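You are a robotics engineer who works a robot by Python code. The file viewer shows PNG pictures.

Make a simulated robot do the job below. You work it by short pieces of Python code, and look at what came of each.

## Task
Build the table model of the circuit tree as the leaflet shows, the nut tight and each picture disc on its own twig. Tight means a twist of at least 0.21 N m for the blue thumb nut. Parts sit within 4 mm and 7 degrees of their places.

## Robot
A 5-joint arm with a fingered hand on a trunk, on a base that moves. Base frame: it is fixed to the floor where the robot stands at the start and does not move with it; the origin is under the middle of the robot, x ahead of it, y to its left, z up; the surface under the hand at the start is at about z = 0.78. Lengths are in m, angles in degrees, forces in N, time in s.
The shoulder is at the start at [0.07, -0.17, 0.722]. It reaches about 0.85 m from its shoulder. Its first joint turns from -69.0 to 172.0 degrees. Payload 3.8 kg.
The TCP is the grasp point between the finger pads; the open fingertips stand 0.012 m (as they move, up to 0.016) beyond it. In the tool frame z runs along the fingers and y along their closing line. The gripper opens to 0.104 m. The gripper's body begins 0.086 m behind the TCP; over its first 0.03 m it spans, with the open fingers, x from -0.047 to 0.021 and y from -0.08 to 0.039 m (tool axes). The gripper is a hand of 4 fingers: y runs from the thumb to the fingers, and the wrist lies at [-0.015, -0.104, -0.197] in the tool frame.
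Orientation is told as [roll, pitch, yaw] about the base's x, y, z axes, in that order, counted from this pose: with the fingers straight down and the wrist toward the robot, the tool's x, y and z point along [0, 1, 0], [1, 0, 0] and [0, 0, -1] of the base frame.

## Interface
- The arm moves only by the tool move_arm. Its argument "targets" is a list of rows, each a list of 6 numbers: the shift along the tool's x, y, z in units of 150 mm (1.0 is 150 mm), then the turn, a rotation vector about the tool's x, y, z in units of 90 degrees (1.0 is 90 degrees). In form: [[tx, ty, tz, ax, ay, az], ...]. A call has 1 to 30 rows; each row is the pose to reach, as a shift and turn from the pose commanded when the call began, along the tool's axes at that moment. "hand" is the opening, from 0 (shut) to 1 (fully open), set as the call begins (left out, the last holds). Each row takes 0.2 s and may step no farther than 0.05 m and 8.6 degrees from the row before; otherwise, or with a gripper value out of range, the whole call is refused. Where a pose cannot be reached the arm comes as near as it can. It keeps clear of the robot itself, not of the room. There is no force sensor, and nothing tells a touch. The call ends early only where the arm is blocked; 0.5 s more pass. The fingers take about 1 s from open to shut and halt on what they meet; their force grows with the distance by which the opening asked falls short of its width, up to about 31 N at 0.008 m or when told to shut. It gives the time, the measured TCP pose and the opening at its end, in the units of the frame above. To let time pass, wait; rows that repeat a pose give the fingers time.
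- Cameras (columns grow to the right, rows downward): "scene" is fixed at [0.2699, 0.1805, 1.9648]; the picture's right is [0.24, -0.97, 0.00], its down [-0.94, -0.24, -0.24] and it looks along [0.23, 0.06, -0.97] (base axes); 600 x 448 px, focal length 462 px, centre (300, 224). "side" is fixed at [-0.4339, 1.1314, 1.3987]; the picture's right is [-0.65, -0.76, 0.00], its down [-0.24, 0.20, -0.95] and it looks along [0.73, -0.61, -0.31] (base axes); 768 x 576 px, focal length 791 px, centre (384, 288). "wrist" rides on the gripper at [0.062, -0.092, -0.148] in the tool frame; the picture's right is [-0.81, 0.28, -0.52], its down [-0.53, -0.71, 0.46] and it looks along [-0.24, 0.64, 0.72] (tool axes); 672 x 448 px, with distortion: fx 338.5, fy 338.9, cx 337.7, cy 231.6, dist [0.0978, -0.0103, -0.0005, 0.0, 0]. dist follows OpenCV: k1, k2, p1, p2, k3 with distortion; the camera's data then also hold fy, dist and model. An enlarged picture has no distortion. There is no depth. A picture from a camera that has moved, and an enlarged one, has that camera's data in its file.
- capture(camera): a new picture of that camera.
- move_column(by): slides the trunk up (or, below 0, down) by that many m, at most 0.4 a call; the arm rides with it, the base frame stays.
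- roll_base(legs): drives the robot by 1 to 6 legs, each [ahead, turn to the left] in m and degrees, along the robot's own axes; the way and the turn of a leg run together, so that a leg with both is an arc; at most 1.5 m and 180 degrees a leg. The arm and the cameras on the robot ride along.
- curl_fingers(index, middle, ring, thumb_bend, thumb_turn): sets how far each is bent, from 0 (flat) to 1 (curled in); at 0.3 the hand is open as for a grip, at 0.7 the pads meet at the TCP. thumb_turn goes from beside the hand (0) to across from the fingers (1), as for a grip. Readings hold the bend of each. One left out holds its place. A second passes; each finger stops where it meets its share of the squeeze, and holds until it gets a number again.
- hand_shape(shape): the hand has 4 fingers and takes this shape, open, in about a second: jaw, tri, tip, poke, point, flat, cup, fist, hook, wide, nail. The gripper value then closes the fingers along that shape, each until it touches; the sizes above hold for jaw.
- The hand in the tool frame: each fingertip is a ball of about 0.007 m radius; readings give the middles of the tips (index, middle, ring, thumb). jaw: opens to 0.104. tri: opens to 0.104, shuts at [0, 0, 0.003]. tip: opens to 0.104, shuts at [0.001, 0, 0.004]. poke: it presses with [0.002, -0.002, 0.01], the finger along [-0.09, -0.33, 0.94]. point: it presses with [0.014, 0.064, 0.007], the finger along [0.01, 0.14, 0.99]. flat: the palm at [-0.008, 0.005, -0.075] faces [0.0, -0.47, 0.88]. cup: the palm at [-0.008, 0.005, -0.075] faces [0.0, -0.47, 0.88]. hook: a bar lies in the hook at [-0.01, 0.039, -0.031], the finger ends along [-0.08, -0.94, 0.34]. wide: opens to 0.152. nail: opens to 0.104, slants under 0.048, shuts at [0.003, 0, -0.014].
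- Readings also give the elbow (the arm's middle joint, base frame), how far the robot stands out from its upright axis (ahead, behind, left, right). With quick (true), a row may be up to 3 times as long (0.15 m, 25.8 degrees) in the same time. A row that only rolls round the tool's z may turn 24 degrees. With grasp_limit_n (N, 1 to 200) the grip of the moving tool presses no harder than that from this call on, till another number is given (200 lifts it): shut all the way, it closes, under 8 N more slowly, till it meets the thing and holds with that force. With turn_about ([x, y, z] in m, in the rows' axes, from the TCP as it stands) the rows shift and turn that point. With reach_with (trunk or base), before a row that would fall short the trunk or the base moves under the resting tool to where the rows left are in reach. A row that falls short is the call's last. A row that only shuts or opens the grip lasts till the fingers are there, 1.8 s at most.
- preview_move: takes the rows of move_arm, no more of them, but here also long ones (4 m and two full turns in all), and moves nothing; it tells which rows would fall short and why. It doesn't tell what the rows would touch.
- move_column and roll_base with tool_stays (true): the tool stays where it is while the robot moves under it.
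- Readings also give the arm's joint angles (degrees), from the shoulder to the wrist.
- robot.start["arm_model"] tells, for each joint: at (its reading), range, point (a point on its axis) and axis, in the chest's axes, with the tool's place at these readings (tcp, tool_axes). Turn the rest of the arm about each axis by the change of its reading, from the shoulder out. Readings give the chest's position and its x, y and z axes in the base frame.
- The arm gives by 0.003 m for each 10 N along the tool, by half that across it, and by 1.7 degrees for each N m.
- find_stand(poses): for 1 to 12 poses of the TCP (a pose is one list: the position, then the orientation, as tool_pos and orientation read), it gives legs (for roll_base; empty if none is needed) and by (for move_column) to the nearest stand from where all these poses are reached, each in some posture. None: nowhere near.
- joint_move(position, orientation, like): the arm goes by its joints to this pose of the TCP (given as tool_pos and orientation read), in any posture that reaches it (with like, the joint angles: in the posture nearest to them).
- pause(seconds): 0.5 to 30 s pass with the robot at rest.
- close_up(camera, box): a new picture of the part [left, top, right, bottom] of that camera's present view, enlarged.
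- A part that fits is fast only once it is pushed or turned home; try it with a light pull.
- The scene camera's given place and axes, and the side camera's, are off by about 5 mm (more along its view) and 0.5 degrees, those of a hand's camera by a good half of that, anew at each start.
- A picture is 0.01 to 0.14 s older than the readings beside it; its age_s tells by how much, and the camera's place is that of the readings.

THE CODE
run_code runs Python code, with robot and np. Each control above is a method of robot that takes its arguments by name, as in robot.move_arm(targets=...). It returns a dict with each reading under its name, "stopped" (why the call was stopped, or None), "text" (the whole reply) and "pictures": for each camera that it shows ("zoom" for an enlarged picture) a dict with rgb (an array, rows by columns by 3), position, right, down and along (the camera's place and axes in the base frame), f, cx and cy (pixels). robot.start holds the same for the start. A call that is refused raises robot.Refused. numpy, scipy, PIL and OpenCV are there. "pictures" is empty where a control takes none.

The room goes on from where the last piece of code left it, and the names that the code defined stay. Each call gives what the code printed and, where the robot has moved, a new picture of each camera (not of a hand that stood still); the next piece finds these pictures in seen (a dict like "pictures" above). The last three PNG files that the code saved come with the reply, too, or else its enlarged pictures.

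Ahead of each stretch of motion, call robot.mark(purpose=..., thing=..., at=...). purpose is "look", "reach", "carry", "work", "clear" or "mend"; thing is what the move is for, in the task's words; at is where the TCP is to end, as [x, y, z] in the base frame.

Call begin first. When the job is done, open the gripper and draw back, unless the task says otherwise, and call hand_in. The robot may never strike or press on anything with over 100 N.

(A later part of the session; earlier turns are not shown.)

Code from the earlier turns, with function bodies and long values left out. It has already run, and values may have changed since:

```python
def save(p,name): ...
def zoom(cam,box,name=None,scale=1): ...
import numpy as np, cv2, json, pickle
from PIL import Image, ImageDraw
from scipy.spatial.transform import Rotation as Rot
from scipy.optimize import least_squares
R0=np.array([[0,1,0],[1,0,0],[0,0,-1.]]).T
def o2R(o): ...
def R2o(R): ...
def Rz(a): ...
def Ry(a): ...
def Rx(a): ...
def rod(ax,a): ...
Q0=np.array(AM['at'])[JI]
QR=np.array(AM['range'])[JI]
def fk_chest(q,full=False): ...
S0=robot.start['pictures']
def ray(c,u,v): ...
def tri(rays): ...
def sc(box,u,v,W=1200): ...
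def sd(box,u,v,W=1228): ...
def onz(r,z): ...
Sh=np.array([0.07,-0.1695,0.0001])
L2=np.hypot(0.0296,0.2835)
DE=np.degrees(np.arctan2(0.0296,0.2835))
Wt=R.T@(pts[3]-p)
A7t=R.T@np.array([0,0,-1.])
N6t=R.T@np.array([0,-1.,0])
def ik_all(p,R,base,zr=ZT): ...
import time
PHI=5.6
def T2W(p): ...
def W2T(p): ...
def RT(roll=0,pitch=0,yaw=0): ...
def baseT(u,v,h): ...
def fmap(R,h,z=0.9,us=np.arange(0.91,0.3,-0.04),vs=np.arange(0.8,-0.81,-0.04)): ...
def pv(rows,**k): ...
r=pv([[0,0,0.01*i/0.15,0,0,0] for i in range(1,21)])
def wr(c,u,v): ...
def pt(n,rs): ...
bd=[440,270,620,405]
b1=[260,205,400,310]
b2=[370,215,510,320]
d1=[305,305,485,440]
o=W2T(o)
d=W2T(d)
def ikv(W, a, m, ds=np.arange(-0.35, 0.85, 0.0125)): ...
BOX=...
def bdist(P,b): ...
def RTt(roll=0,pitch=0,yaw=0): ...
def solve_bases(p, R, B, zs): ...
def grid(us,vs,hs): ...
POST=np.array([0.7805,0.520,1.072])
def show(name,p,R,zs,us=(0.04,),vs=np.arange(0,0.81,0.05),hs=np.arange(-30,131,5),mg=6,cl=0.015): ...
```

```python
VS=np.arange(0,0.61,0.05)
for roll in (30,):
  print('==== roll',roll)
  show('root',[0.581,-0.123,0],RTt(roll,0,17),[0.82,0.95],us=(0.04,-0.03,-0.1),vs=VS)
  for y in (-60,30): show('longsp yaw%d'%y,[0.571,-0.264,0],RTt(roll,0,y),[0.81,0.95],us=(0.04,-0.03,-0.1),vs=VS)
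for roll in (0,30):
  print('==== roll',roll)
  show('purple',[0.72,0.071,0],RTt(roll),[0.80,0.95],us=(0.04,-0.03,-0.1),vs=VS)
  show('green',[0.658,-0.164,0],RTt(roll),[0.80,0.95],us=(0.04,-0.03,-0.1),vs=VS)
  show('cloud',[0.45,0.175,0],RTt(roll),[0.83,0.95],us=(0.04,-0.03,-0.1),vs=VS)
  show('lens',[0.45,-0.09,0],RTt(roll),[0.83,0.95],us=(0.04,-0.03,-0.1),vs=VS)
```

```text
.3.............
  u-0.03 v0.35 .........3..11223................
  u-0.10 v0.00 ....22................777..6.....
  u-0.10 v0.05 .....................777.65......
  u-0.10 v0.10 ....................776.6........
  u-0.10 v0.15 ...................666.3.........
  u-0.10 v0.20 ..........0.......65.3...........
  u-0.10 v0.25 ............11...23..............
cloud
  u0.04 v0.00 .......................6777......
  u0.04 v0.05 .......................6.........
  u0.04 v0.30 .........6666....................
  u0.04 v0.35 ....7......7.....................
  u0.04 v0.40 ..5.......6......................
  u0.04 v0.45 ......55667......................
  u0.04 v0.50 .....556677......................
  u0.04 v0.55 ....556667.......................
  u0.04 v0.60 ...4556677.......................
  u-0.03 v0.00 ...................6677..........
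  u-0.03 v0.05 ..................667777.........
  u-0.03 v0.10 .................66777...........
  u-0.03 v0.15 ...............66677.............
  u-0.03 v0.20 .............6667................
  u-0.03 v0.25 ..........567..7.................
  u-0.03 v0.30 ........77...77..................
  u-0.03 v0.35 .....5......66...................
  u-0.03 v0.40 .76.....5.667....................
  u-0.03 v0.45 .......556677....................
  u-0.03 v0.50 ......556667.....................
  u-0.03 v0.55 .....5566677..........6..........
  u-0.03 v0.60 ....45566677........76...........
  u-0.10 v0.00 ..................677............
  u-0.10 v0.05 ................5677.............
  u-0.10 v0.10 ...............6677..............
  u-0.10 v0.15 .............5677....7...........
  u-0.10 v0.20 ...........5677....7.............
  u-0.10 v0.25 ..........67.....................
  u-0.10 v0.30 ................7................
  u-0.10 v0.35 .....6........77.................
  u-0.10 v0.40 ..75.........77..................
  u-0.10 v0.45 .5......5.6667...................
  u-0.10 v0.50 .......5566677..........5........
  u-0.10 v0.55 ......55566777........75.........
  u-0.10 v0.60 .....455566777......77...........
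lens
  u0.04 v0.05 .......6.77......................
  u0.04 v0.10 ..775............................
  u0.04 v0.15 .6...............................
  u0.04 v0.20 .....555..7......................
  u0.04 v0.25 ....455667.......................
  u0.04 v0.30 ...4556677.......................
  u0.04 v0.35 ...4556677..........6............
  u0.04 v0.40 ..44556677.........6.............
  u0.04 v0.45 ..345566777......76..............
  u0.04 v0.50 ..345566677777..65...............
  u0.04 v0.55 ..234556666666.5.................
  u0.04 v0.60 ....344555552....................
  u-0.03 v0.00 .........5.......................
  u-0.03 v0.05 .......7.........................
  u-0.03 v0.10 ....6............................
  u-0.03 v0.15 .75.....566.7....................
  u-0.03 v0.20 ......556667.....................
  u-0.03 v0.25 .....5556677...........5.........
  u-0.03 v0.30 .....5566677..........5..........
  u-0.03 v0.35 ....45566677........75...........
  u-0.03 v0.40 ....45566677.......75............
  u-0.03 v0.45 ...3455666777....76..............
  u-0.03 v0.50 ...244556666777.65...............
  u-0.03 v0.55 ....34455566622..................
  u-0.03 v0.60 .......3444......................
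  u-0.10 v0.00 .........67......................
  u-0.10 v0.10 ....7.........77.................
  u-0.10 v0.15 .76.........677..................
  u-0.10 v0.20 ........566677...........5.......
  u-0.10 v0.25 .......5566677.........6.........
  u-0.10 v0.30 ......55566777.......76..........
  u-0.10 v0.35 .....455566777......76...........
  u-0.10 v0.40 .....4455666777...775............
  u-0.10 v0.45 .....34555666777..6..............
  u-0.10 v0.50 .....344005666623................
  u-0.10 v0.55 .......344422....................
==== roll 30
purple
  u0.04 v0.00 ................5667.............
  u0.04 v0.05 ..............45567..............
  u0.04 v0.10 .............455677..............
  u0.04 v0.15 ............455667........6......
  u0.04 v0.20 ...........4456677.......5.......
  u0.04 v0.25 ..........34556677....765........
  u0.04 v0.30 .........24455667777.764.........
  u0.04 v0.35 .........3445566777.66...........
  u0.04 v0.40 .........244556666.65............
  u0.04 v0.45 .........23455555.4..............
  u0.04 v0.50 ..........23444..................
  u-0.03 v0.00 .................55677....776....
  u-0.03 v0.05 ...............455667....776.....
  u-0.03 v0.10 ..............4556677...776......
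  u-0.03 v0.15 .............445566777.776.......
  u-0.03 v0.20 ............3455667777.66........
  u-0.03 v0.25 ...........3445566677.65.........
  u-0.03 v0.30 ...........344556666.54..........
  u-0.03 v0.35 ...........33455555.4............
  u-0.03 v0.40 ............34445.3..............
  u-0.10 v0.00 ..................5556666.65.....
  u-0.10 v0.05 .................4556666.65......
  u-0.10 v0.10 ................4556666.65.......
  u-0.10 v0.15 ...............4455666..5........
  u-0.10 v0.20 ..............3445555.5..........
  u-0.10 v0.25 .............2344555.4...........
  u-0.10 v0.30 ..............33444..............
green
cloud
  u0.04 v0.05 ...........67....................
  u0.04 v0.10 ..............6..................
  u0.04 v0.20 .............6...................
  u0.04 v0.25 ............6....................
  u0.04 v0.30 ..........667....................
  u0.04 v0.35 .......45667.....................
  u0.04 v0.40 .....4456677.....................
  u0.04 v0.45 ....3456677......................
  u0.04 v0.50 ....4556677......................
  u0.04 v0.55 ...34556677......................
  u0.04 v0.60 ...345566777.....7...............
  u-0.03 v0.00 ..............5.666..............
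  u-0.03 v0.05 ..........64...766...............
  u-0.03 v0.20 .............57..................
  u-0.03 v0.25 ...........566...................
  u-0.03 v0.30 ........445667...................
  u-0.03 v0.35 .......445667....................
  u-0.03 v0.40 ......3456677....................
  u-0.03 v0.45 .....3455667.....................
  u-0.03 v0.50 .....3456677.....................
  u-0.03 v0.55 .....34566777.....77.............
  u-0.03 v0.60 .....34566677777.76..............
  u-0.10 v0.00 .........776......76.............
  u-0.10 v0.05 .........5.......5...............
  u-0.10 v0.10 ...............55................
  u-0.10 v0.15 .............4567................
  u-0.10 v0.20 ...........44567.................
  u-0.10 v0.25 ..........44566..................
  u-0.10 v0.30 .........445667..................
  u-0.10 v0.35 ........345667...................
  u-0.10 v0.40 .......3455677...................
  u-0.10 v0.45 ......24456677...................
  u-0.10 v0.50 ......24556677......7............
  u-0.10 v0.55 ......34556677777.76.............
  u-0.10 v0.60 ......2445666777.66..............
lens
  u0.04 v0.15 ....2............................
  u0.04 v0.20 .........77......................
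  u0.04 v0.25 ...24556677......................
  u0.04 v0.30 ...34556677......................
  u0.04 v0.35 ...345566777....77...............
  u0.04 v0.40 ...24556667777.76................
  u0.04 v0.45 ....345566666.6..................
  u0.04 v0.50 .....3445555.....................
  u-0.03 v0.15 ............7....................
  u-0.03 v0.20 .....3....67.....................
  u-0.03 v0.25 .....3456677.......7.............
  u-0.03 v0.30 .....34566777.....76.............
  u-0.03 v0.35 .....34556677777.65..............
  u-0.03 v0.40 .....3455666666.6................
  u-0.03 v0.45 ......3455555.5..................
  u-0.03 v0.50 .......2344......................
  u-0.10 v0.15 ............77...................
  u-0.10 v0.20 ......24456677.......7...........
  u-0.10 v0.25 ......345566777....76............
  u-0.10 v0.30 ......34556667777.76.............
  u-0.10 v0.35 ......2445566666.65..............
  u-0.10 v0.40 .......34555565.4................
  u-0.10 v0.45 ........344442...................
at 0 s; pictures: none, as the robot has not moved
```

```python
vis = r'''
from scipy.ndimage import map_coordinates, gaussian_filter
from scipy.spatial import ConvexHull
SZ=dict(scene=(600,448),side=(768,576),wrist=(672,448))
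def rv(v): 
    a=np.linalg.norm(v); return np.eye(3) if a<1e-12 else rod(np.asarray(v)/a,a)
class View:
    def __init__(s,cam,z,key=None):
        s.cam=cam; s.rgb=z['rgb']; s.f=z['f']; s.cx=z['cx']; s.cy=z['cy']; s.key=key
        s.R=Rot.from_matrix(Rz(-PHI)@np.array([z['right'],z['down'],z['along']]).T).as_matrix(); s.p=W2T(z['position']); s._g=None
    def g(s):
        if s._g is None: s._g=gaussian_filter(np.sqrt(s.rgb.astype(np.float32)/255)*255,(0.8,0.8,0))
        return s._g
    def pose(s,P):
        c=np.array(P['cam_'+s.cam]); 
        R=s.R@rv(np.radians(c[3:6])); p=s.p+s.R@c[:3]*1e-3
        if s.key and ('j_'+s.key) in P:
            j=np.array(P['j_'+s.key]); p=p+j[:3]*1e-3; R=rv(np.radians(j[3:]))@R
        return p,R
    def proj(s,X,P):
        p,R=s.pose(P); Y=(np.atleast_2d(X)-p)@R
        return np.column_stack([s.cx+s.f*Y[:,0]/Y[:,2]-0.5,s.cy+s.f*Y[:,1]/Y[:,2]-0.5])
    def ray(s,u,v,P):
        p,R=s.pose(P); d=R@np.array([(u+0.5-s.cx)/s.f,(v+0.5-s.cy)/s.f,1]); return p,d/np.linalg.norm(d)
# an object: name -> (kind, dims key); its pose is P[name]=[u,v,z (mm), yaw, pitch, roll (deg)]
def Rp(x): return Rz(x[3])@Ry(x[4])@Rx(x[5])
def boxv(c,h): return np.array([[c[0]+a*h[0],c[1]+b*h[1],c[2]+d*h[2]] for a in(-1,1) for b in(-1,1) for d in(-1,1)],float)
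BE=[(0,1),(2,3),(4,5),(6,7),(0,2),(1,3),(4,6),(5,7),(0,4),(1,5),(2,6),(3,7)]
def box(c,h,e=BE): return ('box',boxv(c,h),e)
def ring(c,hx,hy): return ('line',np.array([[c[0]+a*hx,c[1]+b*hy,c[2]] for a,b in((-1,-1),(1,-1),(1,1),(-1,1))],float),[(0,1),(1,2),(2,3),(3,0)])
def cyl(c,prof,axis=2,n=48,ph=0):
    t=np.arange(n)*2*np.pi/n+ph; V=[]
    for r,z in prof:
        a=np.column_stack([r*np.cos(t),r*np.sin(t),z+0*t]); V.append(a if axis==2 else a[:,[2,0,1]])
    return ('hull',np.vstack(V)+np.array(c,float),None)
def circ(c,r,axis=2,n=24):
    t=np.arange(n)*2*np.pi/n; a=np.column_stack([r*np.cos(t),r*np.sin(t),0*t]); a=a if axis==2 else a[:,[2,0,1]]
    return ('line',a+np.array(c,float),[(i,(i+1)%n) for i in range(n)])
SH={}
def prims(n,P):
    x=P[n]; R=Rp(x); t=np.array(x[:3])
    return [(k,(V@R.T+t)*1e-3,e) for k,V,e in SH[n](P)]
def hidden(X,o,hulls):
    hid=np.zeros(len(X),bool); D=o-X; L=np.linalg.norm(D,axis=1); D=D/L[:,None]
    for E in hulls:
        num=-(X@E[:,:3].T+E[:,3]+0.00012); den=D@E[:,:3].T
        with np.errstate(divide='ignore',invalid='ignore'): t=num/den
        t0=np.where(den<0,t,-9).max(1); t1=np.where(den>0,t,9).min(1)
        hid|=(t0<t1)&(t1>0)&(t0<L)
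    return hid
def samples(v,names,P,occ=(),step=5):
    o,Rc=v.pose(P); PR={n:prims(n,P) for n in set(names)|set(occ)}; H,Wd=v.rgb.shape[:2]
    hulls=[]; out=[]
    for n,pr in PR.items():
        for k,V,e in pr:
            if k=='line' or ((V-o)@Rc[:,2]).min()<0.02: continue
            uv=v.proj(V,P)
            if uv[:,0].max()<0 or uv[:,1].max()<0 or uv[:,0].min()>Wd or uv[:,1].min()>H: continue
            hulls.append(ConvexHull(V).equations)
    for n in names:
        off=0; rec=[]; Vall=np.vstack([V for k,V,e in PR[n]])
        for k,V,e in PR[n]:
            if ((V-o)@Rc[:,2]).min()>0.02:
                uv=v.proj(V,P)
                if k=='hull': hv=ConvexHull(uv).vertices; e=list(zip(hv,np.roll(hv,-1)))
                for i,j in e:
                    d=uv[j]-uv[i]; L=np.linalg.norm(d)
                    if L<1.0: continue
                    m=max(1,min(400,int(L/step))); ts=(np.arange(m)+0.5)/m
                    if L>16: ts=ts[(ts*L>3.5)&((1-ts)*L>3.5)]
                    for t in ts: rec.append((off+i,off+j,t,-d[1]/L,d[0]/L))
            off+=len(V)
        if not rec: continue
        rec=np.array(rec); I=rec[:,0].astype(int); J=rec[:,1].astype(int); T=rec[:,2:3]
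        X=Vall[I]*(1-T)+Vall[J]*T; uv=v.proj(X,P)
        ok=(uv[:,0]>4)&(uv[:,1]>4)&(uv[:,0]<Wd-5)&(uv[:,1]<H-5)
        if ok.any(): ok[ok]=~hidden(X[ok],o,hulls)
        if ok.any(): out.append(dict(n=n,I=I[ok],J=J[ok],T=T[ok],N=rec[ok,3:5],uv=uv[ok]))
    return out
def search(v,s,k,thr=1.6):
    g=v.g(); ks=np.arange(-k-1,k+1.01,0.5); N=s['N']; Tn=np.column_stack([N[:,1],-N[:,0]])
    pr=0
    for a in(-2,-1,0,1,2):
        pts=s['uv'][:,None,:]+ks[None,:,None]*N[:,None,:]+a*Tn[:,None,:]
        pr=pr+np.stack([map_coordinates(g[...,c],[pts[...,1],pts[...,0]],order=1,mode='nearest') for c in range(3)],-1)/5
    G=np.linalg.norm(pr[:,2:]-pr[:,:-2],axis=2); kk=ks[1:-1]
    pk=np.zeros_like(G,bool); pk[:,1:-1]=(G[:,1:-1]>=G[:,:-2])&(G[:,1:-1]>=G[:,2:])
    sc_=np.where(pk,np.minimum(G,25)**0.8*np.exp(-0.5*(kk/(0.7*k))**2),0); b=sc_.argmax(1); r=np.arange(len(b)); b=np.clip(b,1,len(kk)-2)
    a,c,m=G[r,b-1],G[r,b+1],G[r,b]; den=a+c-2*m; d=np.where(den<-1e-6,0.25*(a-c)/np.minimum(den,-1e-6),0)
    s['hit']=s['uv']+(kk[b]+np.clip(d,-.5,.5))[:,None]*N; s['w']=np.where((m>thr*2)&(sc_.max(1)>0),np.minimum(1,m/10),0)
    if getattr(v,'mask',None) is not None:
        s['w']=s['w']*(v.mask[s['uv'][:,1].astype(int),s['uv'][:,0].astype(int)]==0)
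def fit(jobs,free,P,ks=(8,5,3,2),occ=(),extra=None,verbose=True,step=5):
    # jobs: [(view,[names])]; free: {key:[sigma or 0 per entry]}; priors about P at the call (or PRI)
    idx=[(k,i) for k,sg in free.items() for i,x in enumerate(sg) if x>0]; sig=np.array([free[k][i] for k,i in idx])
    for k in free: P[k]=np.array(P[k],float)
    x0=np.array([PRI[k][i] if k in PRI else P[k][i] for k,i in idx]); x=np.array([P[k][i] for k,i in idx])
    def setx(x):
        for (k,i),a in zip(idx,x): P[k][i]=a
    for k in ks:
        S=[]
        for v,names in jobs:
            for s in samples(v,names,P,occ,step): search(v,s,k); S.append((v,s))
        def res(x):
            setx(x); cache={}; r=[]
            for v,s in S:
                if s['n'] not in cache: cache[s['n']]=np.vstack([V for _,V,_ in prims(s['n'],P)])
                V=cache[s['n']]; uv=v.proj(V[s['I']]*(1-s['T'])+V[s['J']]*s['T'],P); r.append(((uv-s['hit'])*s['N']).sum(1))
            return np.concatenate(r)
        w0=np.concatenate([s['w']*getattr(v,'wt',1) for v,s in S])
        r=res(x); Jm=np.empty((len(r),len(x))); e0=extra(P) if extra else np.zeros(0); Je=np.empty((len(e0),len(x)))
        for i in range(len(x)):
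            y=x.copy(); y[i]+=0.01; Jm[:,i]=(res(y)-r)/0.01
            if extra: Je[:,i]=(extra(P)-e0)/0.01
        dx=np.zeros(len(x))
        for it in range(12):
            rr=r+Jm@dx; c=max(0.7,k*0.5*0.8**it); w=w0/(1+(rr/c)**2)**2/ (2.0**2)
            A=Jm.T@(Jm*w[:,None])+np.diag(1/sig**2)+Je.T@Je; dx=-np.linalg.solve(A,Jm.T@(w*r)+(x-x0)/sig**2+Je.T@e0)
        x=x+dx; r=res(x)
    good=(w0>0)&(np.abs(r)<1.2); sd_=np.sqrt(np.diag(np.linalg.inv(A)))
    if verbose:
        print('samples',len(r),'inliers',good.sum(),'rms %.2f'%np.sqrt((r[good]**2).mean()))
        for k in free:
            if verbose is True or k in verbose: print('  ',k,np.round(P[k],2),'sd',np.round([s for (kk,i),s in zip(idx,sd_) if kk==k],2))
    return S
def overlay(v,names,P,occ=(),scale=1):
    im=Image.fromarray(v.rgb)
    if scale!=1: im=im.resize((int(im.width*scale),int(im.height*scale)),Image.LANCZOS)
    d=ImageDraw.Draw(im)
    for s in samples(v,names,P,occ,5):
        for u,w in (s['uv']+0.5)*scale-0.5: d.rectangle([round(u)-0.4,round(w)-0.4,round(u)+0.6,round(w)+0.6],fill=(255,40,0))
    return im
def sheet(ims,name='a.png',cols=2,w=None):
    if w: ims=[i.resize((w,int(i.height*w/i.width)),Image.LANCZOS) for i in ims]
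    W=max(i.width for i in ims); H=max(i.height for i in ims); cols=min(cols,len(ims)); rows=(len(ims)+cols-1)//cols
    o=Image.new('RGB',(W*cols,H*rows))
    for k,i in enumerate(ims): o.paste(i,((k%cols)*W,(k//cols)*H))
    o.save(name)
BASEV={}
def look(cam,X,mag=6,key=None):
    # enlarged picture centred on the point X (table frame, m)
    if cam=='wrist': c=robot.capture(camera='wrist')['pictures']['wrist']
    else: c=S0[cam]
    uv=View(cam,c).proj(np.array(X,float),P)[0]+0.5; W,H=SZ[cam]
    if cam=='wrist':
        x=(uv[0]-c['cx'])/c['f']; y=(uv[1]-c['cy'])/c['f']; r2=x*x+y*y; k=1+0.0978*r2-0.0103*r2*r2; uv=np.array([c['cx']+c['f']*x*k,c['cy']+c['f']*y*k])
    w,h=W/mag,H/mag; l=float(np.clip(uv[0]-w/2,0,W-w)); t=float(np.clip(uv[1]-h/2,0,H-h))
    return View(cam,robot.close_up(camera=cam,box=[l,t,l+w,t+h])['pictures']['zoom'],key)
'''
open('/workdir/runs/start0/vis.py','w').write(vis); exec(vis)
P=dict(cam_scene=np.zeros(6),cam_side=np.zeros(6),cam_wrist=np.zeros(6)); PRI={k:np.zeros(6) for k in P}
P['hub']=np.array([26,13,20.]) ; P['sock']=np.array([18,13.5,18.]); P['bar']=np.array([9,9,10.]); P['sp']=np.array([26,40,50.])
def hubp(P,h): a,b=P['hub'][:2]/2; return [box([0,0,h/2],[a,a,h/2]),ring([0,0,h+0.01],b,b)]
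def sockp(P,v,z): a,b,h=P['sock']; return [box([0,v,z-h/2],[a/2,a/2,h/2]),ring([0,v,z+0.01],b/2,b/2)]
def branch(n):
    def f(P):
        vl,zl,vr,zr=P['d_'+n]; w,h,zc=P['bar']; a=P['hub'][0]/2; o=hubp(P,P['hub'][2])+sockp(P,vl,zl)+sockp(P,vr,zr)
        if n!='grey':
            for e in (vl-32,vr+32): s=np.sign(e)*a; o.append(box([0,(e+s)/2,zc],[w/2,abs(e-s)/2,h/2],BE[4:8]))
        return o
    return f
for n in ('purple','blue','green','grey'): SH[n]=branch(n)
for n in ('s1','s2','s3'): SH[n]=lambda P:hubp(P,P['sp'][0])
SH['long']=lambda P:hubp(P,P['sp'][1]); SH['root']=lambda P:hubp(P,P['sp'][2])
P['d_stand']=np.array([128,239,12,12,241,274,-45,9,112,10.])
def standp(P):
    a,b,t,w,h,ht,su,sw,sl,sh=P['d_stand']
    return [box([0,0,-t/2],[a/2,b/2,t/2],[(1,3),(5,7),(1,5),(3,7)]),box([0,0,(h-2)/2],[w/2,w/2,(h-2)/2],BE[:4]),cyl([0,0,0],[(3.9,h),(3.9,ht-1.6),(2.8,ht)]),box([su,0,sh/2],[sw/2,sl/2,sh/2])]
SH['stand']=standp
P.update(stand=[780.5,520.3,797.6,0,0,0],purple=[719.6,71,787.3,0,0,0],blue=[658,110.5,787.5,0,0,0],green=[658,-164.4,787,0,0,0],grey=[595.5,77.5,787.5,0,0,0],s1=[569.5,222.5,787,45,0,0],s2=[703.5,-152,786.5,-22,0,0],root=[581.5,-122.8,787,17,0,0],long=[571,-264,786.5,35,0,0],s3=[499,-245,786.5,15,0,0])
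P.update(d_purple=np.array([180,75,-180,48.]),d_blue=np.array([138,54,-139,83.]),d_green=np.array([97,78,-97,62.]),d_grey=np.array([55,45,-55,58.]))
ALL=['stand','purple','blue','green','grey','s1','s2','s3','root','long']
cs=[(0.78,0.45,0.8),(0.78,0.58,0.8),(0.78,0.52,1.0),(0.66,0.2,0.82),(0.62,0.08,0.81),(0.66,-0.08,0.81),(0.62,-0.19,0.81)]
V0=[look(c,x,5) for c in('scene','side') for x in cs]+[look('wrist',x,3,'w0') for x in [(0.69,0.08,0.81),(0.68,-0.1,0.81),(0.6,-0.14,0.81),(0.57,-0.26,0.81)]]
sheet([overlay(V0[i],ALL,P) for i in(1,3,5,13,15,17)],cols=2,w=672)
```

```text
at 0 s; pictures: a.png
```

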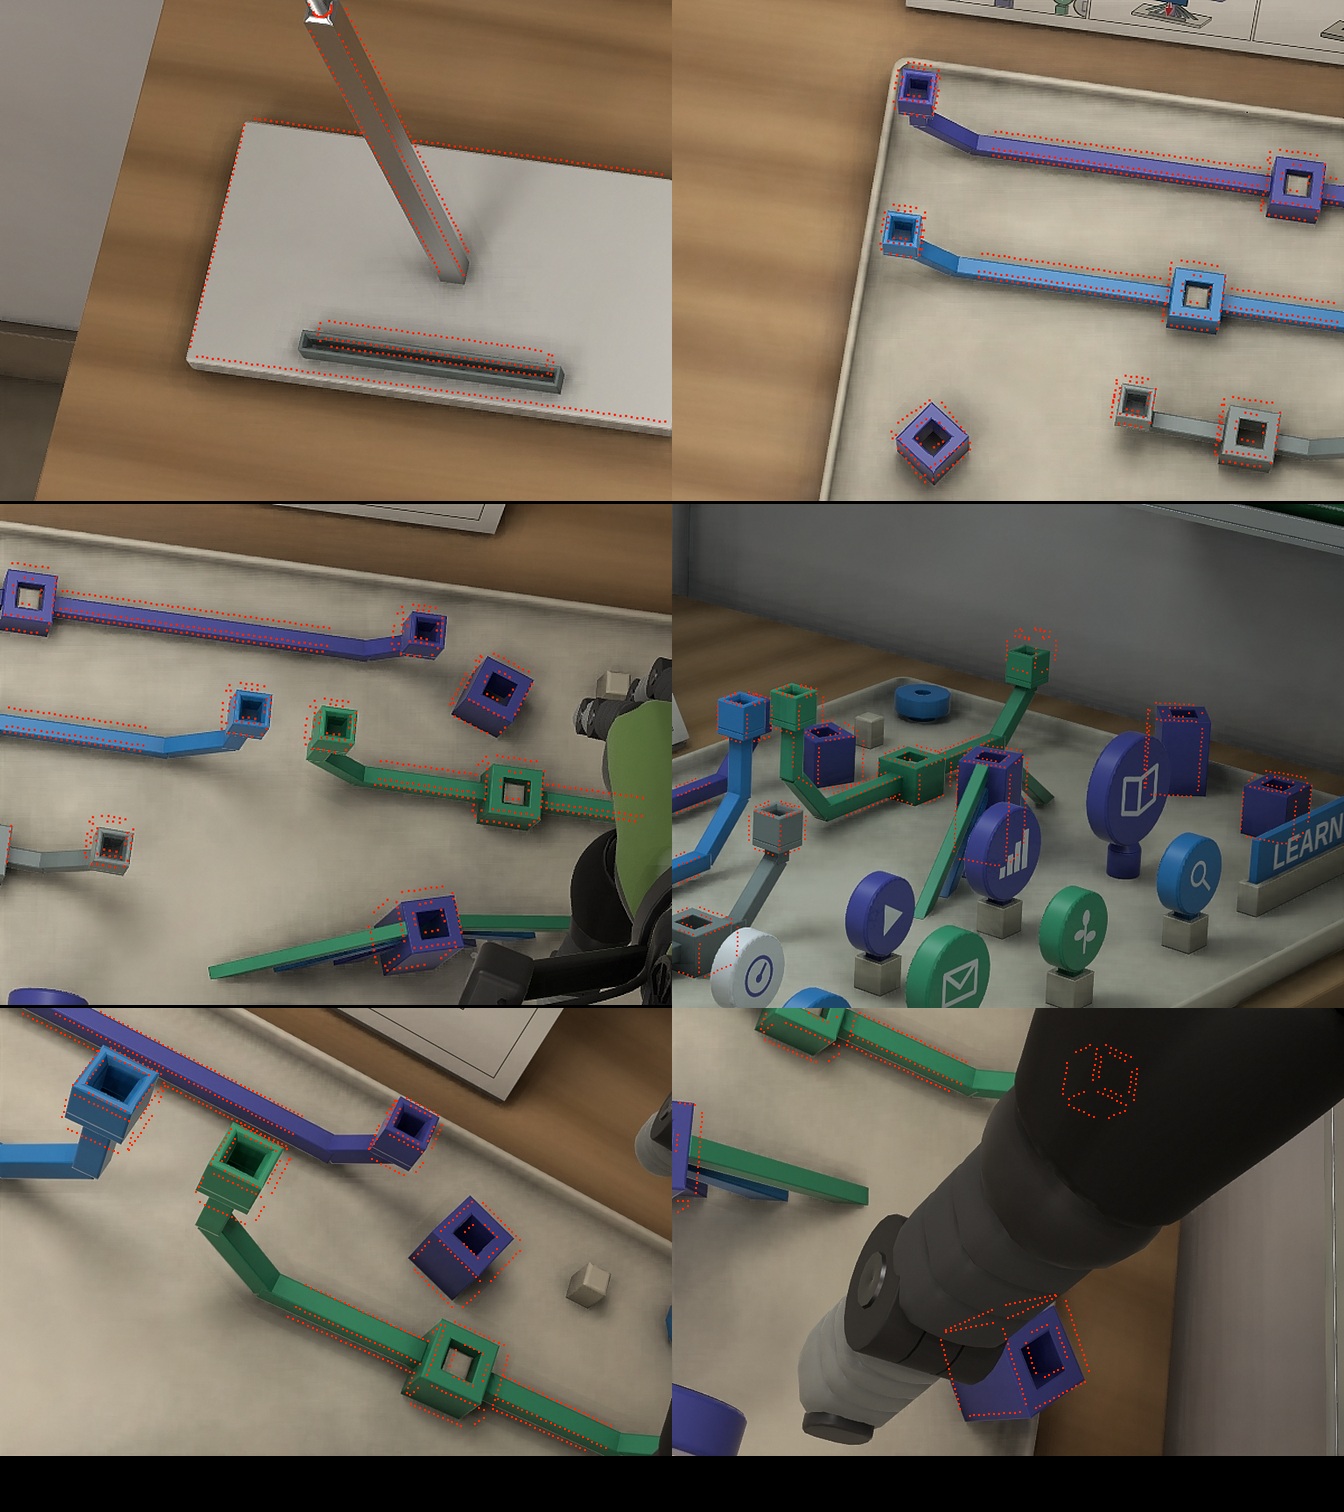

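```python
Vs=View('scene',S0['scene']); Vd=View('side',S0['side'])
def oS(box,u,v): s=(box[2]-box[0])/1200; return (Vs,box[0]+u*s-0.5,box[1]+v*s-0.5,6)
def oD(box,u,v): s=(box[2]-box[0])/1228; return (Vd,box[0]+u*s-0.5,box[1]+v*s-0.5,6)
obs=[]
bs=[130,65,270,170]; bd=[60,225,340,435]
for a,b in [((305,117),(498,70)),((340,187),(505,156)),((134,718),(364,910)),((223,356),(191,797)),((949,456),(714,615)),((879,825),(898,703))]: obs.append([oS(bs,*a),oD(bd,*b)])
bs=[260,140,400,245]; bd=[305,305,485,440]
for a,b in [((235,162),(145,161)),((815,309),(597,176)),((212,378),(305,287)),((662,479),(657,266)),((257,702),(610,452)),((744,690),(897,293)),((942,688),(1029,120))]: obs.append([oS(bs,*a),oD(bd,*b)])
bs=[370,160,510,265]; bd=[440,270,620,405]; w=V0[15]
for a,b,c in [((488,639),(440,275),None),((618,436),(316,275),(462,355)),((344,333),(133,172),(248,152)),((215,309),(51,185),(112,68)),((592,281),(185,237),(478,227))]: obs.append([oS(bs,*a),oD(bd,*b)]+([(w,*c,1)] if c else []))
obs.append([oS(bs,483,189),(w,410,115,1)]); obs.append([oD(bd,740,207),(V0[17],373,347,1)])
def ba(x):
    P['cam_scene'],P['cam_side'],P['cam_wrist']=x[:6],x[6:12],x[12:18]; r=[]
    for ob in obs:
        X,_=tri([v.ray(a,b,P) for v,a,b,s in ob])
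        for v,a,b,s in ob: r+=list((v.proj(X,P)[0]-[a,b])*s/1.5)
    return np.r_[r,x/CS]
CS=np.array([4,4,7,.35,.35,.35]*2+[2,2,3,.2,.2,.2])
s=least_squares(ba,np.zeros(18)); ba(s.x); print(s.x.reshape(3,6),s.cost)
XX=np.array([tri([v.ray(a,b,P) for v,a,b,s in ob])[0]*1e3 for ob in obs]); print(np.round(XX,1))
```

```text
[[-3.6676 -0.2521  4.1687  0.1667  0.0979  0.085 ]
 [ 2.2923 -1.3112 -2.2914 -0.138  -0.1243  0.164 ]
 [ 0.5464 -0.055   1.1232 -0.0977  0.0305  0.053 ]] 16.450788398520444
[[ 782.8  521.  1071.2]
 [ 782.7  521.2 1038.2]
 [ 720.4  641.4  795.7]
 [ 848.1  641.6  795.5]
 [ 847.7  403.   794.9]
 [ 719.8  402.6  795.3]
 [ 722.5  252.   859.8]
 [ 722.5   72.   804.3]
 [ 661.4  250.   839.5]
 [ 660.8  111.7  804.6]
 [ 572.4  223.7  810.2]
 [ 598.2   78.8  804.4]
 [ 596.5   24.   842.6]
 [ 583.8 -122.1  833.1]
 [ 660.7 -163.7  802.5]
 [ 660.8  -67.   861.5]
 [ 660.8  -27.1  867.9]
 [ 707.1 -151.7  807.9]
 [ 722.3 -109.5  831.8]
 [ 570.6 -267.7  821.5]]
at 0 s; pictures: none, as the robot has not moved
```

```python
P.update(stand=[783.5,521.8,795.4,0,0,0],purple=[722.5,72,784,0,0,0],blue=[661,111.5,784,0,0,0],green=[660.7,-163.7,783.5,0,0,0],grey=[598,78.8,784,0,0,0],s1=[572.4,223.7,784,48,0,0],s2=[707,-151.7,783,-22,0,0],root=[583.8,-122.1,783.5,19,0,0],long=[570.6,-267.7,783,40,0,0],s3=[497,-246,783,15,0,0])
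P['d_stand']=np.array([128,239,12,13,243,276,-51,10,122,10.]); P['hub']=np.array([26,14,20.]); P['sock']=np.array([17.5,13,16.]); P['sp']=np.array([26,39,50.])
P.update(d_purple=np.array([180,75.5,-181,48.]),d_blue=np.array([138.5,55,-138.5,83.5]),d_green=np.array([96.7,78,-96.7,56.]),d_grey=np.array([55,44,-55,58.]))
TR=['purple','blue','green','grey','s1','s2','s3','root','long']
jobs=[(V0[i],['stand']) for i in(0,1,2,7,8,9)]+[(V0[i],[n for n in TR if n not in('s3','long')]) for i in(3,4,5,14,15,16)]+[(V0[i],TR) for i in(10,11,12,13)]+[(V0[17],['long'])]
lev=lambda P:np.array([(P[n][2]-P['blue'][2])/0.05 for n in TR]+[(P['d_'+n][0]+P['d_'+n][2])/0.2 for n in TR[:4]])
fr={n:[3,3,3,5,0,0] for n in ALL}; fr.update({'d_'+n:[3]*4 for n in TR[:4]})
t=time.time()
fit(jobs,dict(fr,cam_scene=CS[:6],cam_side=CS[6:12],cam_wrist=CS[12:]),P,ks=(8,6),occ=ALL,extra=lev,verbose=False)
fr.update(cam_scene=CS[:6],cam_side=CS[6:12],cam_wrist=CS[12:],hub=[1]*3,sock=[1]*3,bar=[1]*3,sp=[2]*3,d_stand=[2,2,0,1,0,2,2,1,3,2])
S=fit(jobs,fr,P,ks=(6,4,3,2,2),occ=ALL,extra=lev); print(time.time()-t)
sheet([overlay(V0[i],ALL,P) for i in(1,3,9,13,15,17)],cols=2,w=672)
```

```text
samples 10572 inliers 9863 rms 0.35
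   stand [783.33 522.9  793.56  -0.     0.     0.  ] sd [1.18 1.02 0.87 0.11]
   purple [723.29  70.94 783.63  -0.06   0.     0.  ] sd [0.86 0.89 0.86 0.1 ]
   blue [661.25 111.22 783.61  -0.05   0.     0.  ] sd [0.86 0.86 0.86 0.1 ]
   green [ 660.88 -164.17  783.61   -0.08    0.      0.  ] sd [0.93 0.88 0.86 0.11]
   grey [598.1   78.12 783.61  -2.     0.     0.  ] sd [0.85 0.85 0.86 0.18]
   s1 [573.32 223.48 783.61  54.46   0.     0.  ] sd [0.91 0.87 0.86 0.45]
   s2 [ 707.92 -151.54  783.61  -21.21    0.      0.  ] sd [0.93 0.9  0.86 0.62]
   s3 [ 498.12 -246.11  783.61   17.13    0.      0.  ] sd [1.12 1.15 0.86 2.1 ]
   root [ 583.95 -123.23  783.61   16.48    0.      0.  ] sd [0.9  0.85 0.86 0.42]
   long [ 569.31 -268.    783.61   40.68    0.      0.  ] sd [1.01 0.91 0.86 0.74]
   d_purple [ 181.18   73.8  -181.17   48.55] sd [0.23 0.22 0.21 0.24]
   d_blue [ 139.32   53.93 -139.31   83.95] sd [0.19 0.18 0.17 0.16]
   d_green [ 97.09  78.91 -97.11  56.77] sd [0.17 0.17 0.23 0.35]
   d_grey [ 55.22  43.7  -55.2   58.73] sd [0.16 0.23 0.17 0.18]
   cam_scene [-5.62 -0.19  3.79  0.19  0.22 -0.04] sd [1.2  1.21 1.32 0.04 0.04 0.1 ]
   cam_side [-1.88  7.15 -3.59  0.16  0.02 -0.08] sd [2.59 1.07 1.51 0.03 0.09 0.04]
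   cam_wrist [ 1.25  0.25 -0.7   0.02  0.11 -0.22] sd [0.91 0.89 0.95 0.07 0.07 0.08]
   hub [24.03 12.56 19.81] sd [0.06 0.11 0.09]
   sock [15.98 11.58 16.88] sd [0.07 0.13 0.12]
   bar [7.9  7.72 9.91] sd [0.04 0.06 0.08]
   sp [24.85 39.76 50.  ] sd [0.11 0.27 0.19]
   d_stand [129.63 239.34  12.    11.92 243.   275.24 -50.29   8.81 123.36  10.98] sd [0.16 0.27 0.05 0.3  0.13 0.16 0.61 0.09]
11.640021324157715
at 0 s; pictures: a.png
```

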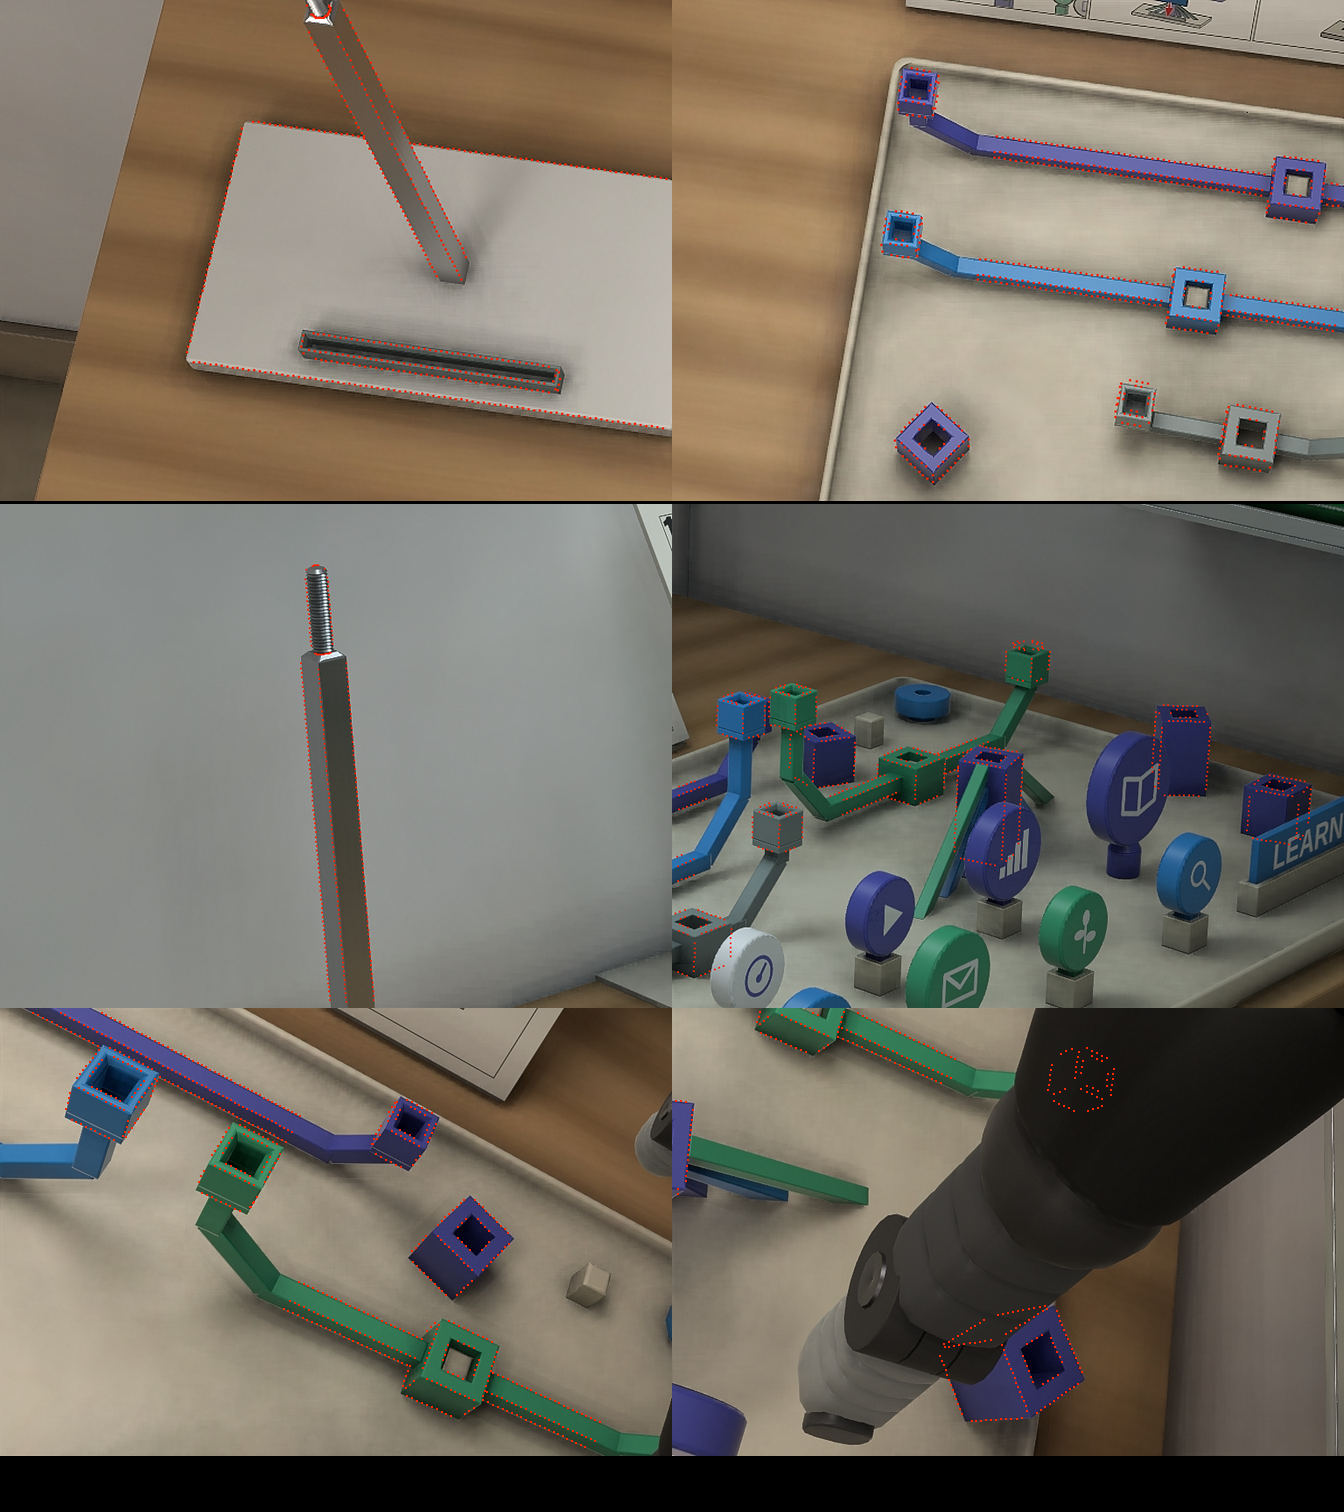

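```python
DISCS=dict(phone=(523,220,1),gauge=(522.5,131.5,0),cloud=(453,176,1),play=(522,43,0),mail=(452,87.5,1),plant=(452,-1,0),bars=(521,-46,1),lens=(452,-90,0),book=(520,-143,2))
P['dd']=np.array([18,22,26,11.5,14,14.5])  # radii, thickness, holder side, holder height
P['stem']=np.array([8,15.])
def discp(k,stem=False):
    def f(P):
        r=P['dd'][k]; t=P['dd'][3]/2; o=[cyl([0,0,0],[(r-1,-t),(r,-t+1),(r,t-1),(r-1,t)],0,48)]
        if stem and k<2: a,l=P['stem']; o.append(box([0,0,-r-l/2+0.5],[a/2,a/2,l/2+0.5]))
        return o
    return f
for n,(u,v,k) in DISCS.items():
    SH[n]=discp(k); P[n]=np.array([u,v,783.6+17+P['dd'][k]+(2 if k==2 else 0),0,0,0])
    if k<2: SH['h_'+n]=lambda P:[box([0,0,P['dd'][5]/2],[P['dd'][4]/2,P['dd'][4]/2,P['dd'][5]/2])]; P['h_'+n]=np.array([u,v,783.6,0,0,0])
P['d_nut']=np.array([15,9.5,4]); SH['nut']=lambda P:[cyl([0,0,0],[(P['d_nut'][0],0),(P['d_nut'][0],P['d_nut'][1])],2,12),circ([0,0,P['d_nut'][1]+.01],P['d_nut'][2])]
P['nut']=np.array([730,-264,787,0,0,0.])
P['d_plate']=np.array([4,118,34.]); SH['plate']=lambda P:[box([0,0,-P['d_plate'][2]/2],P['d_plate']/2)]; P['plate']=np.array([451,-205,820,0,0,0.])
DN=list(DISCS); HN=['h_'+n for n in DN[:8]]
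cs=[(0.49,0.17,0.82),(0.49,0.0,0.82),(0.49,-0.15,0.82),(0.72,-0.25,0.79)]
V1=[look(c,x,6) for c in('scene','side') for x in cs]
sheet([overlay(V1[i],DN+HN+['nut','plate'],P) for i in(0,2,3,4,6,7)],cols=2,w=672)
```

```text
at 0 s; pictures: a.png
```

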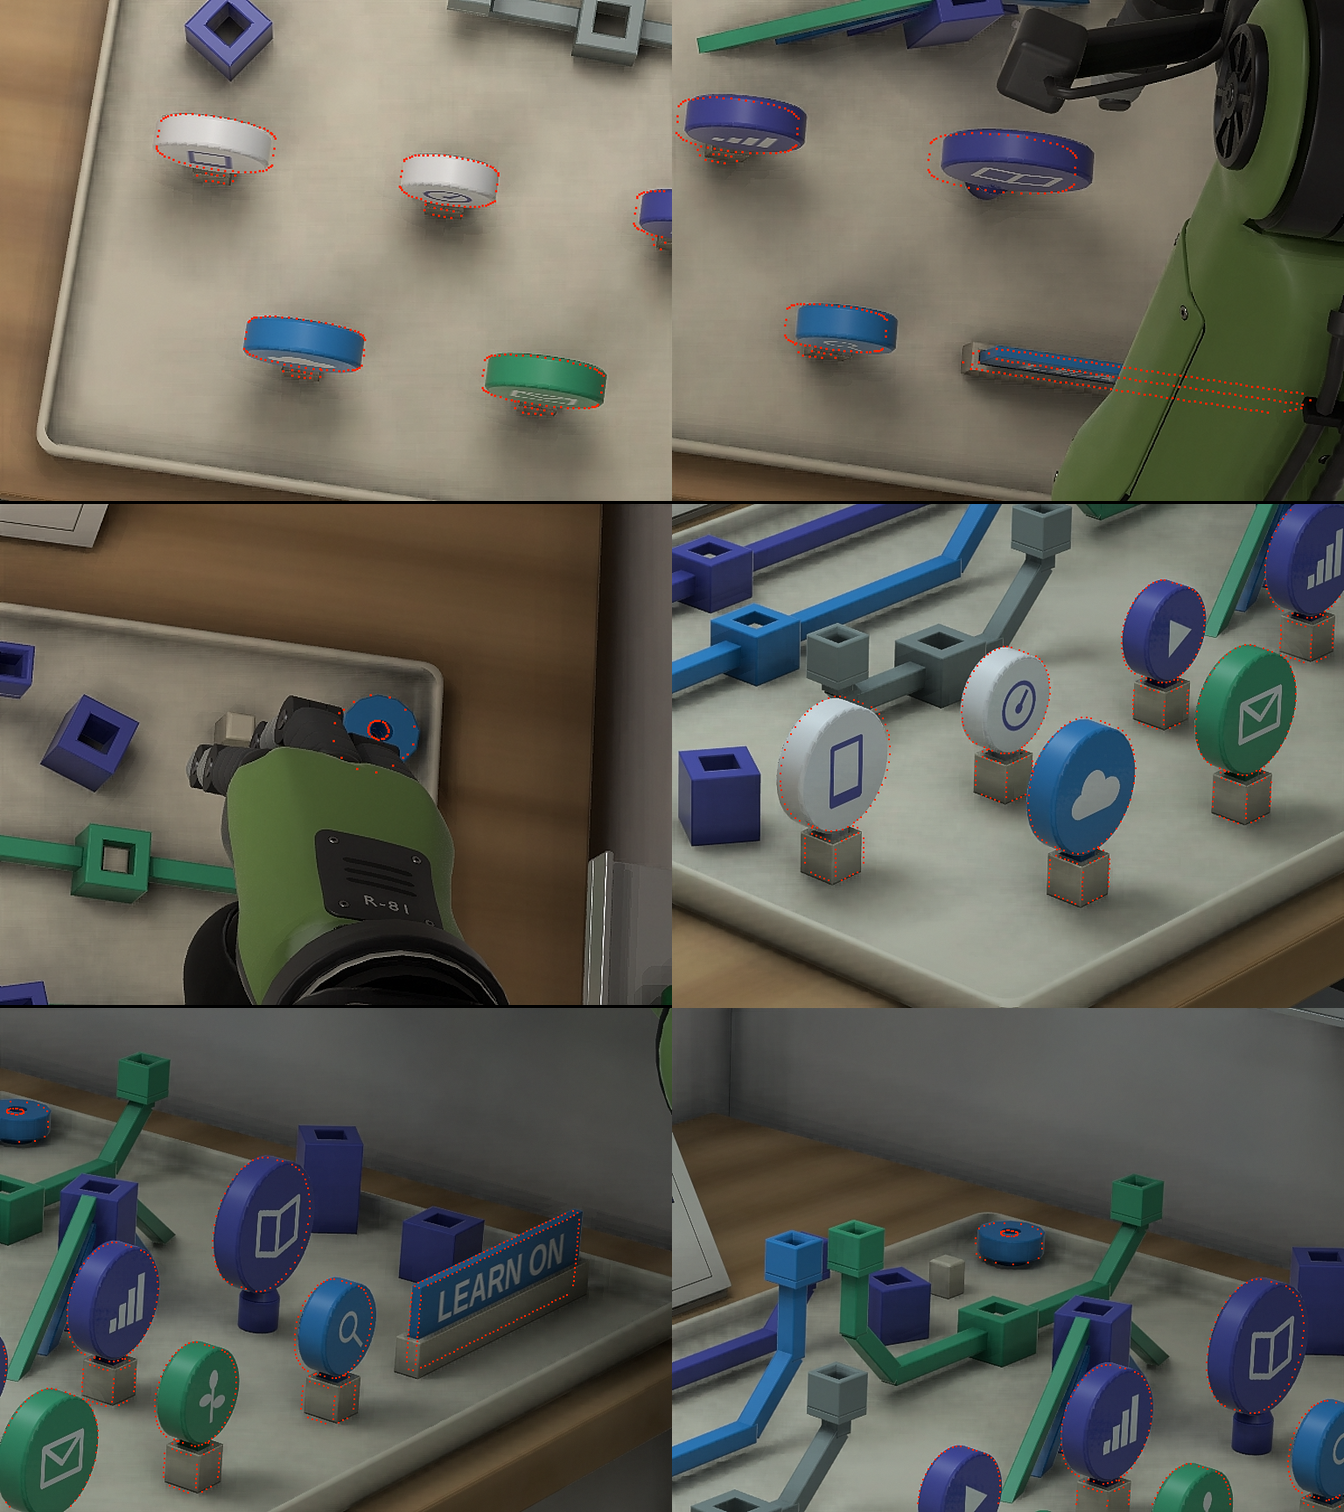

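```python
for n,dv in dict(play=-1,plant=-2,bars=-3,lens=-4,book=-5).items():
    P[n][1]+=dv; P[n][0]+=0.5*dv*0
    if 'h_'+n in P: P['h_'+n][1]+=dv
jobs1=[(V1[i],DN+HN) for i in(4,5,6)]+[(V1[i],DN) for i in(0,1,2)]
fr1={n:[3,3,3,2,0,0] for n in DN}; fr1.update({n:[3,3,0,0,0,0] for n in HN})
tie=lambda P:np.concatenate([(P[n][:2]-P['h_'+n][:2])/0.3 for n in DN[:8]])
fit(jobs1,fr1,P,ks=(8,6),occ=DN+HN,extra=tie,verbose=False)
fit(jobs1,dict(fr1,dd=[1]*6),P,ks=(5,3,2),occ=DN+HN,extra=tie,verbose=DN+['dd'])
sheet([overlay(V1[i],DN+HN,P) for i in(2,6)]+[overlay(look(c,x,6),TR,P) for c,x in(('scene',(0.65,0.15,0.82)),('side',(0.65,0.17,0.82)))],cols=2,w=672)
```

```text
samples 2367 inliers 2255 rms 0.35
   phone [522.81 221.89 822.72  -0.11   0.     0.  ] sd [0.16 0.21 0.2  0.6 ]
   gauge [522.72 131.86 818.72  -0.29   0.     0.  ] sd [0.13 0.18 0.15 0.6 ]
   cloud [452.8  177.06 822.52   0.08   0.     0.  ] sd [0.13 0.18 0.14 0.38]
   play [522.77  41.62 818.54   0.07   0.     0.  ] sd [0.12 0.17 0.14 0.47]
   mail [452.71  86.97 822.55   0.02   0.     0.  ] sd [0.1  0.16 0.12 0.32]
   plant [452.6   -3.1  818.55  -0.03   0.     0.  ] sd [0.14 0.23 0.16 0.52]
   bars [522.63 -48.53 822.67  -0.08   0.     0.  ] sd [0.1  0.16 0.15 0.36]
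   lens [452.46 -93.17 818.53   0.05   0.     0.  ] sd [0.11 0.21 0.15 0.46]
   book [ 522.52 -148.71  826.69   -0.31    0.      0.  ] sd [0.15 0.24 0.18 0.38]
   dd [17.82 21.83 26.85 12.26 14.48 15.04] sd [0.06 0.06 0.12 0.09 0.07 0.07]
at 0 s; pictures: a.png
```

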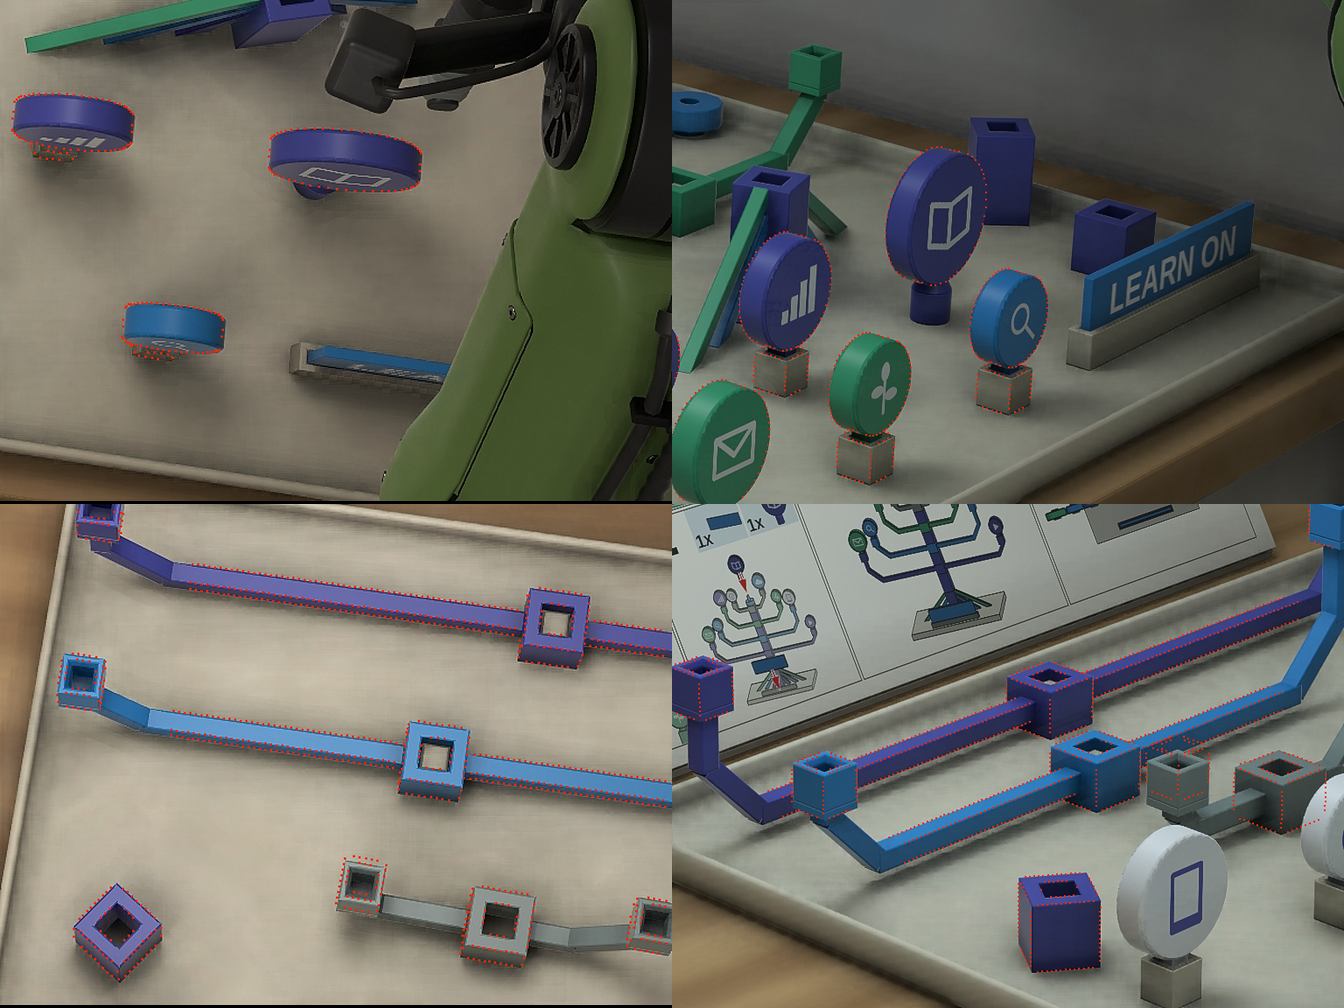

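```python
P['d_grey'][1]=39; P['d_green'][3]=54
Vg=[look(c,x,6) for c,x in(('scene',(0.6,0.08,0.82)),('side',(0.6,0.08,0.82)),('side',(0.66,-0.18,0.82)))]
fit([(v,['grey','green']) for v in Vg],dict(grey=[3,3,0,5,0,0],d_grey=[2]*4,d_green=[0,0,1,3]),P,ks=(6,4,2),occ=TR+DN)
P['nut']=np.array([730.5,-266,787,0,0,0.]); P['plate']=np.array([452.4,-208,819.5,0,0,0.])
def hand_spheres(tips,shape=None):
    S=[]; tips=np.array(tips)
    K=np.array([[0.010,0.036,-0.076],[-0.012,0.038,-0.080],[-0.033,0.033,-0.078]])
    def chain(a,b,l1,l2,side,r0,r1,n=5):
        d=b-a; L=np.linalg.norm(d); L=min(L,l1+l2-1e-4); e=d/np.linalg.norm(d); x=(l1*l1-l2*l2+L*L)/(2*L); h=np.sqrt(max(l1*l1-x*x,0))
        p=np.cross(e,[1,0,0])*side; p/=np.linalg.norm(p); m=a+x*e+h*p
        for t in np.linspace(0,1,n): S.append([*(a+(m-a)*t),r0+(r1-r0)*t])
        for t in np.linspace(0,1,n+1)[1:]: S.append([*(m+(b-m)*t),r1+(0.0072-r1)*t])
    for k,t in zip(K,tips[:3]): chain(k,t,0.042,0.046,1,0.012,0.010)
    chain(np.array([0.0,-0.022,-0.085]),tips[3],0.05,0.046,-1,0.017,0.0105)
    for x in(0.004,-0.013,-0.030):
        for y,z,r in((0.022,-0.087,0.016),(0.0,-0.098,0.018),(-0.022,-0.108,0.019)): S.append([x,y,z,r])
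    S+=[[-0.013,-0.045,-0.125,0.032],[-0.015,-0.068,-0.149,0.04],[0.066,-0.098,-0.156,0.024],[0.04,-0.082,-0.155,0.016]]
    return np.array(S)
def arm_spheres(base,zt,q):
    # table frame; base=(u,v,h)
    p,R,pts=fk_chest(q,True); Rb=Rz(base[2]); o=np.array([base[0],base[1],zt]); f=lambda x:Rb@x+o
    S_,E_,W_=f(pts[1]),f(pts[2]),f(pts[3])
    A=[[*(S_+(E_-S_)*t),0.058] for t in np.linspace(0,1,6)]+[[*(E_+(W_-E_)*t),0.048] for t in np.linspace(0,1,6)[1:]]
    return f(p),Rb@R,np.array(A)
def robot_spheres(base,zt,q,HS):
    p,R,A=arm_spheres(base,zt,q); return np.vstack([A,np.column_stack([HS[:,:3]@R.T+p,HS[:,3]])])
def draw_sph(v,S,scale=1):
    im=Image.fromarray(v.rgb); d=ImageDraw.Draw(im); p,R=v.pose(P)
    for s in S:
        z=(s[:3]-p)@R[:,2]
        if z<0.03: continue
        u,w=v.proj(s[:3],P)[0]; r=v.f*s[3]/z; d.ellipse([u-r,w-r,u+r,w+r],outline=(255,60,0))
    return im
HS0=hand_spheres(robot.start['fingertips']); SS=robot_spheres((0,0,-PHI),0.7219,Q0,HS0)
tc=W2T([0.55,-0.09,1.06])
sheet([draw_sph(look('side',tc,4),SS),draw_sph(look('scene',tc,4),SS)],w=700)
```

```text
samples 915 inliers 840 rms 0.40
   grey [598.1   78.08 783.61  -2.05   0.     0.  ] sd [0.1  0.13 0.14]
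   d_grey [ 55.2   37.93 -55.11  58.8 ] sd [0.21 0.17 0.21 0.15]
   d_green [ 97.09  78.91 -97.25  54.01] sd [0.35 0.24]
at 0 s; pictures: a.png
```

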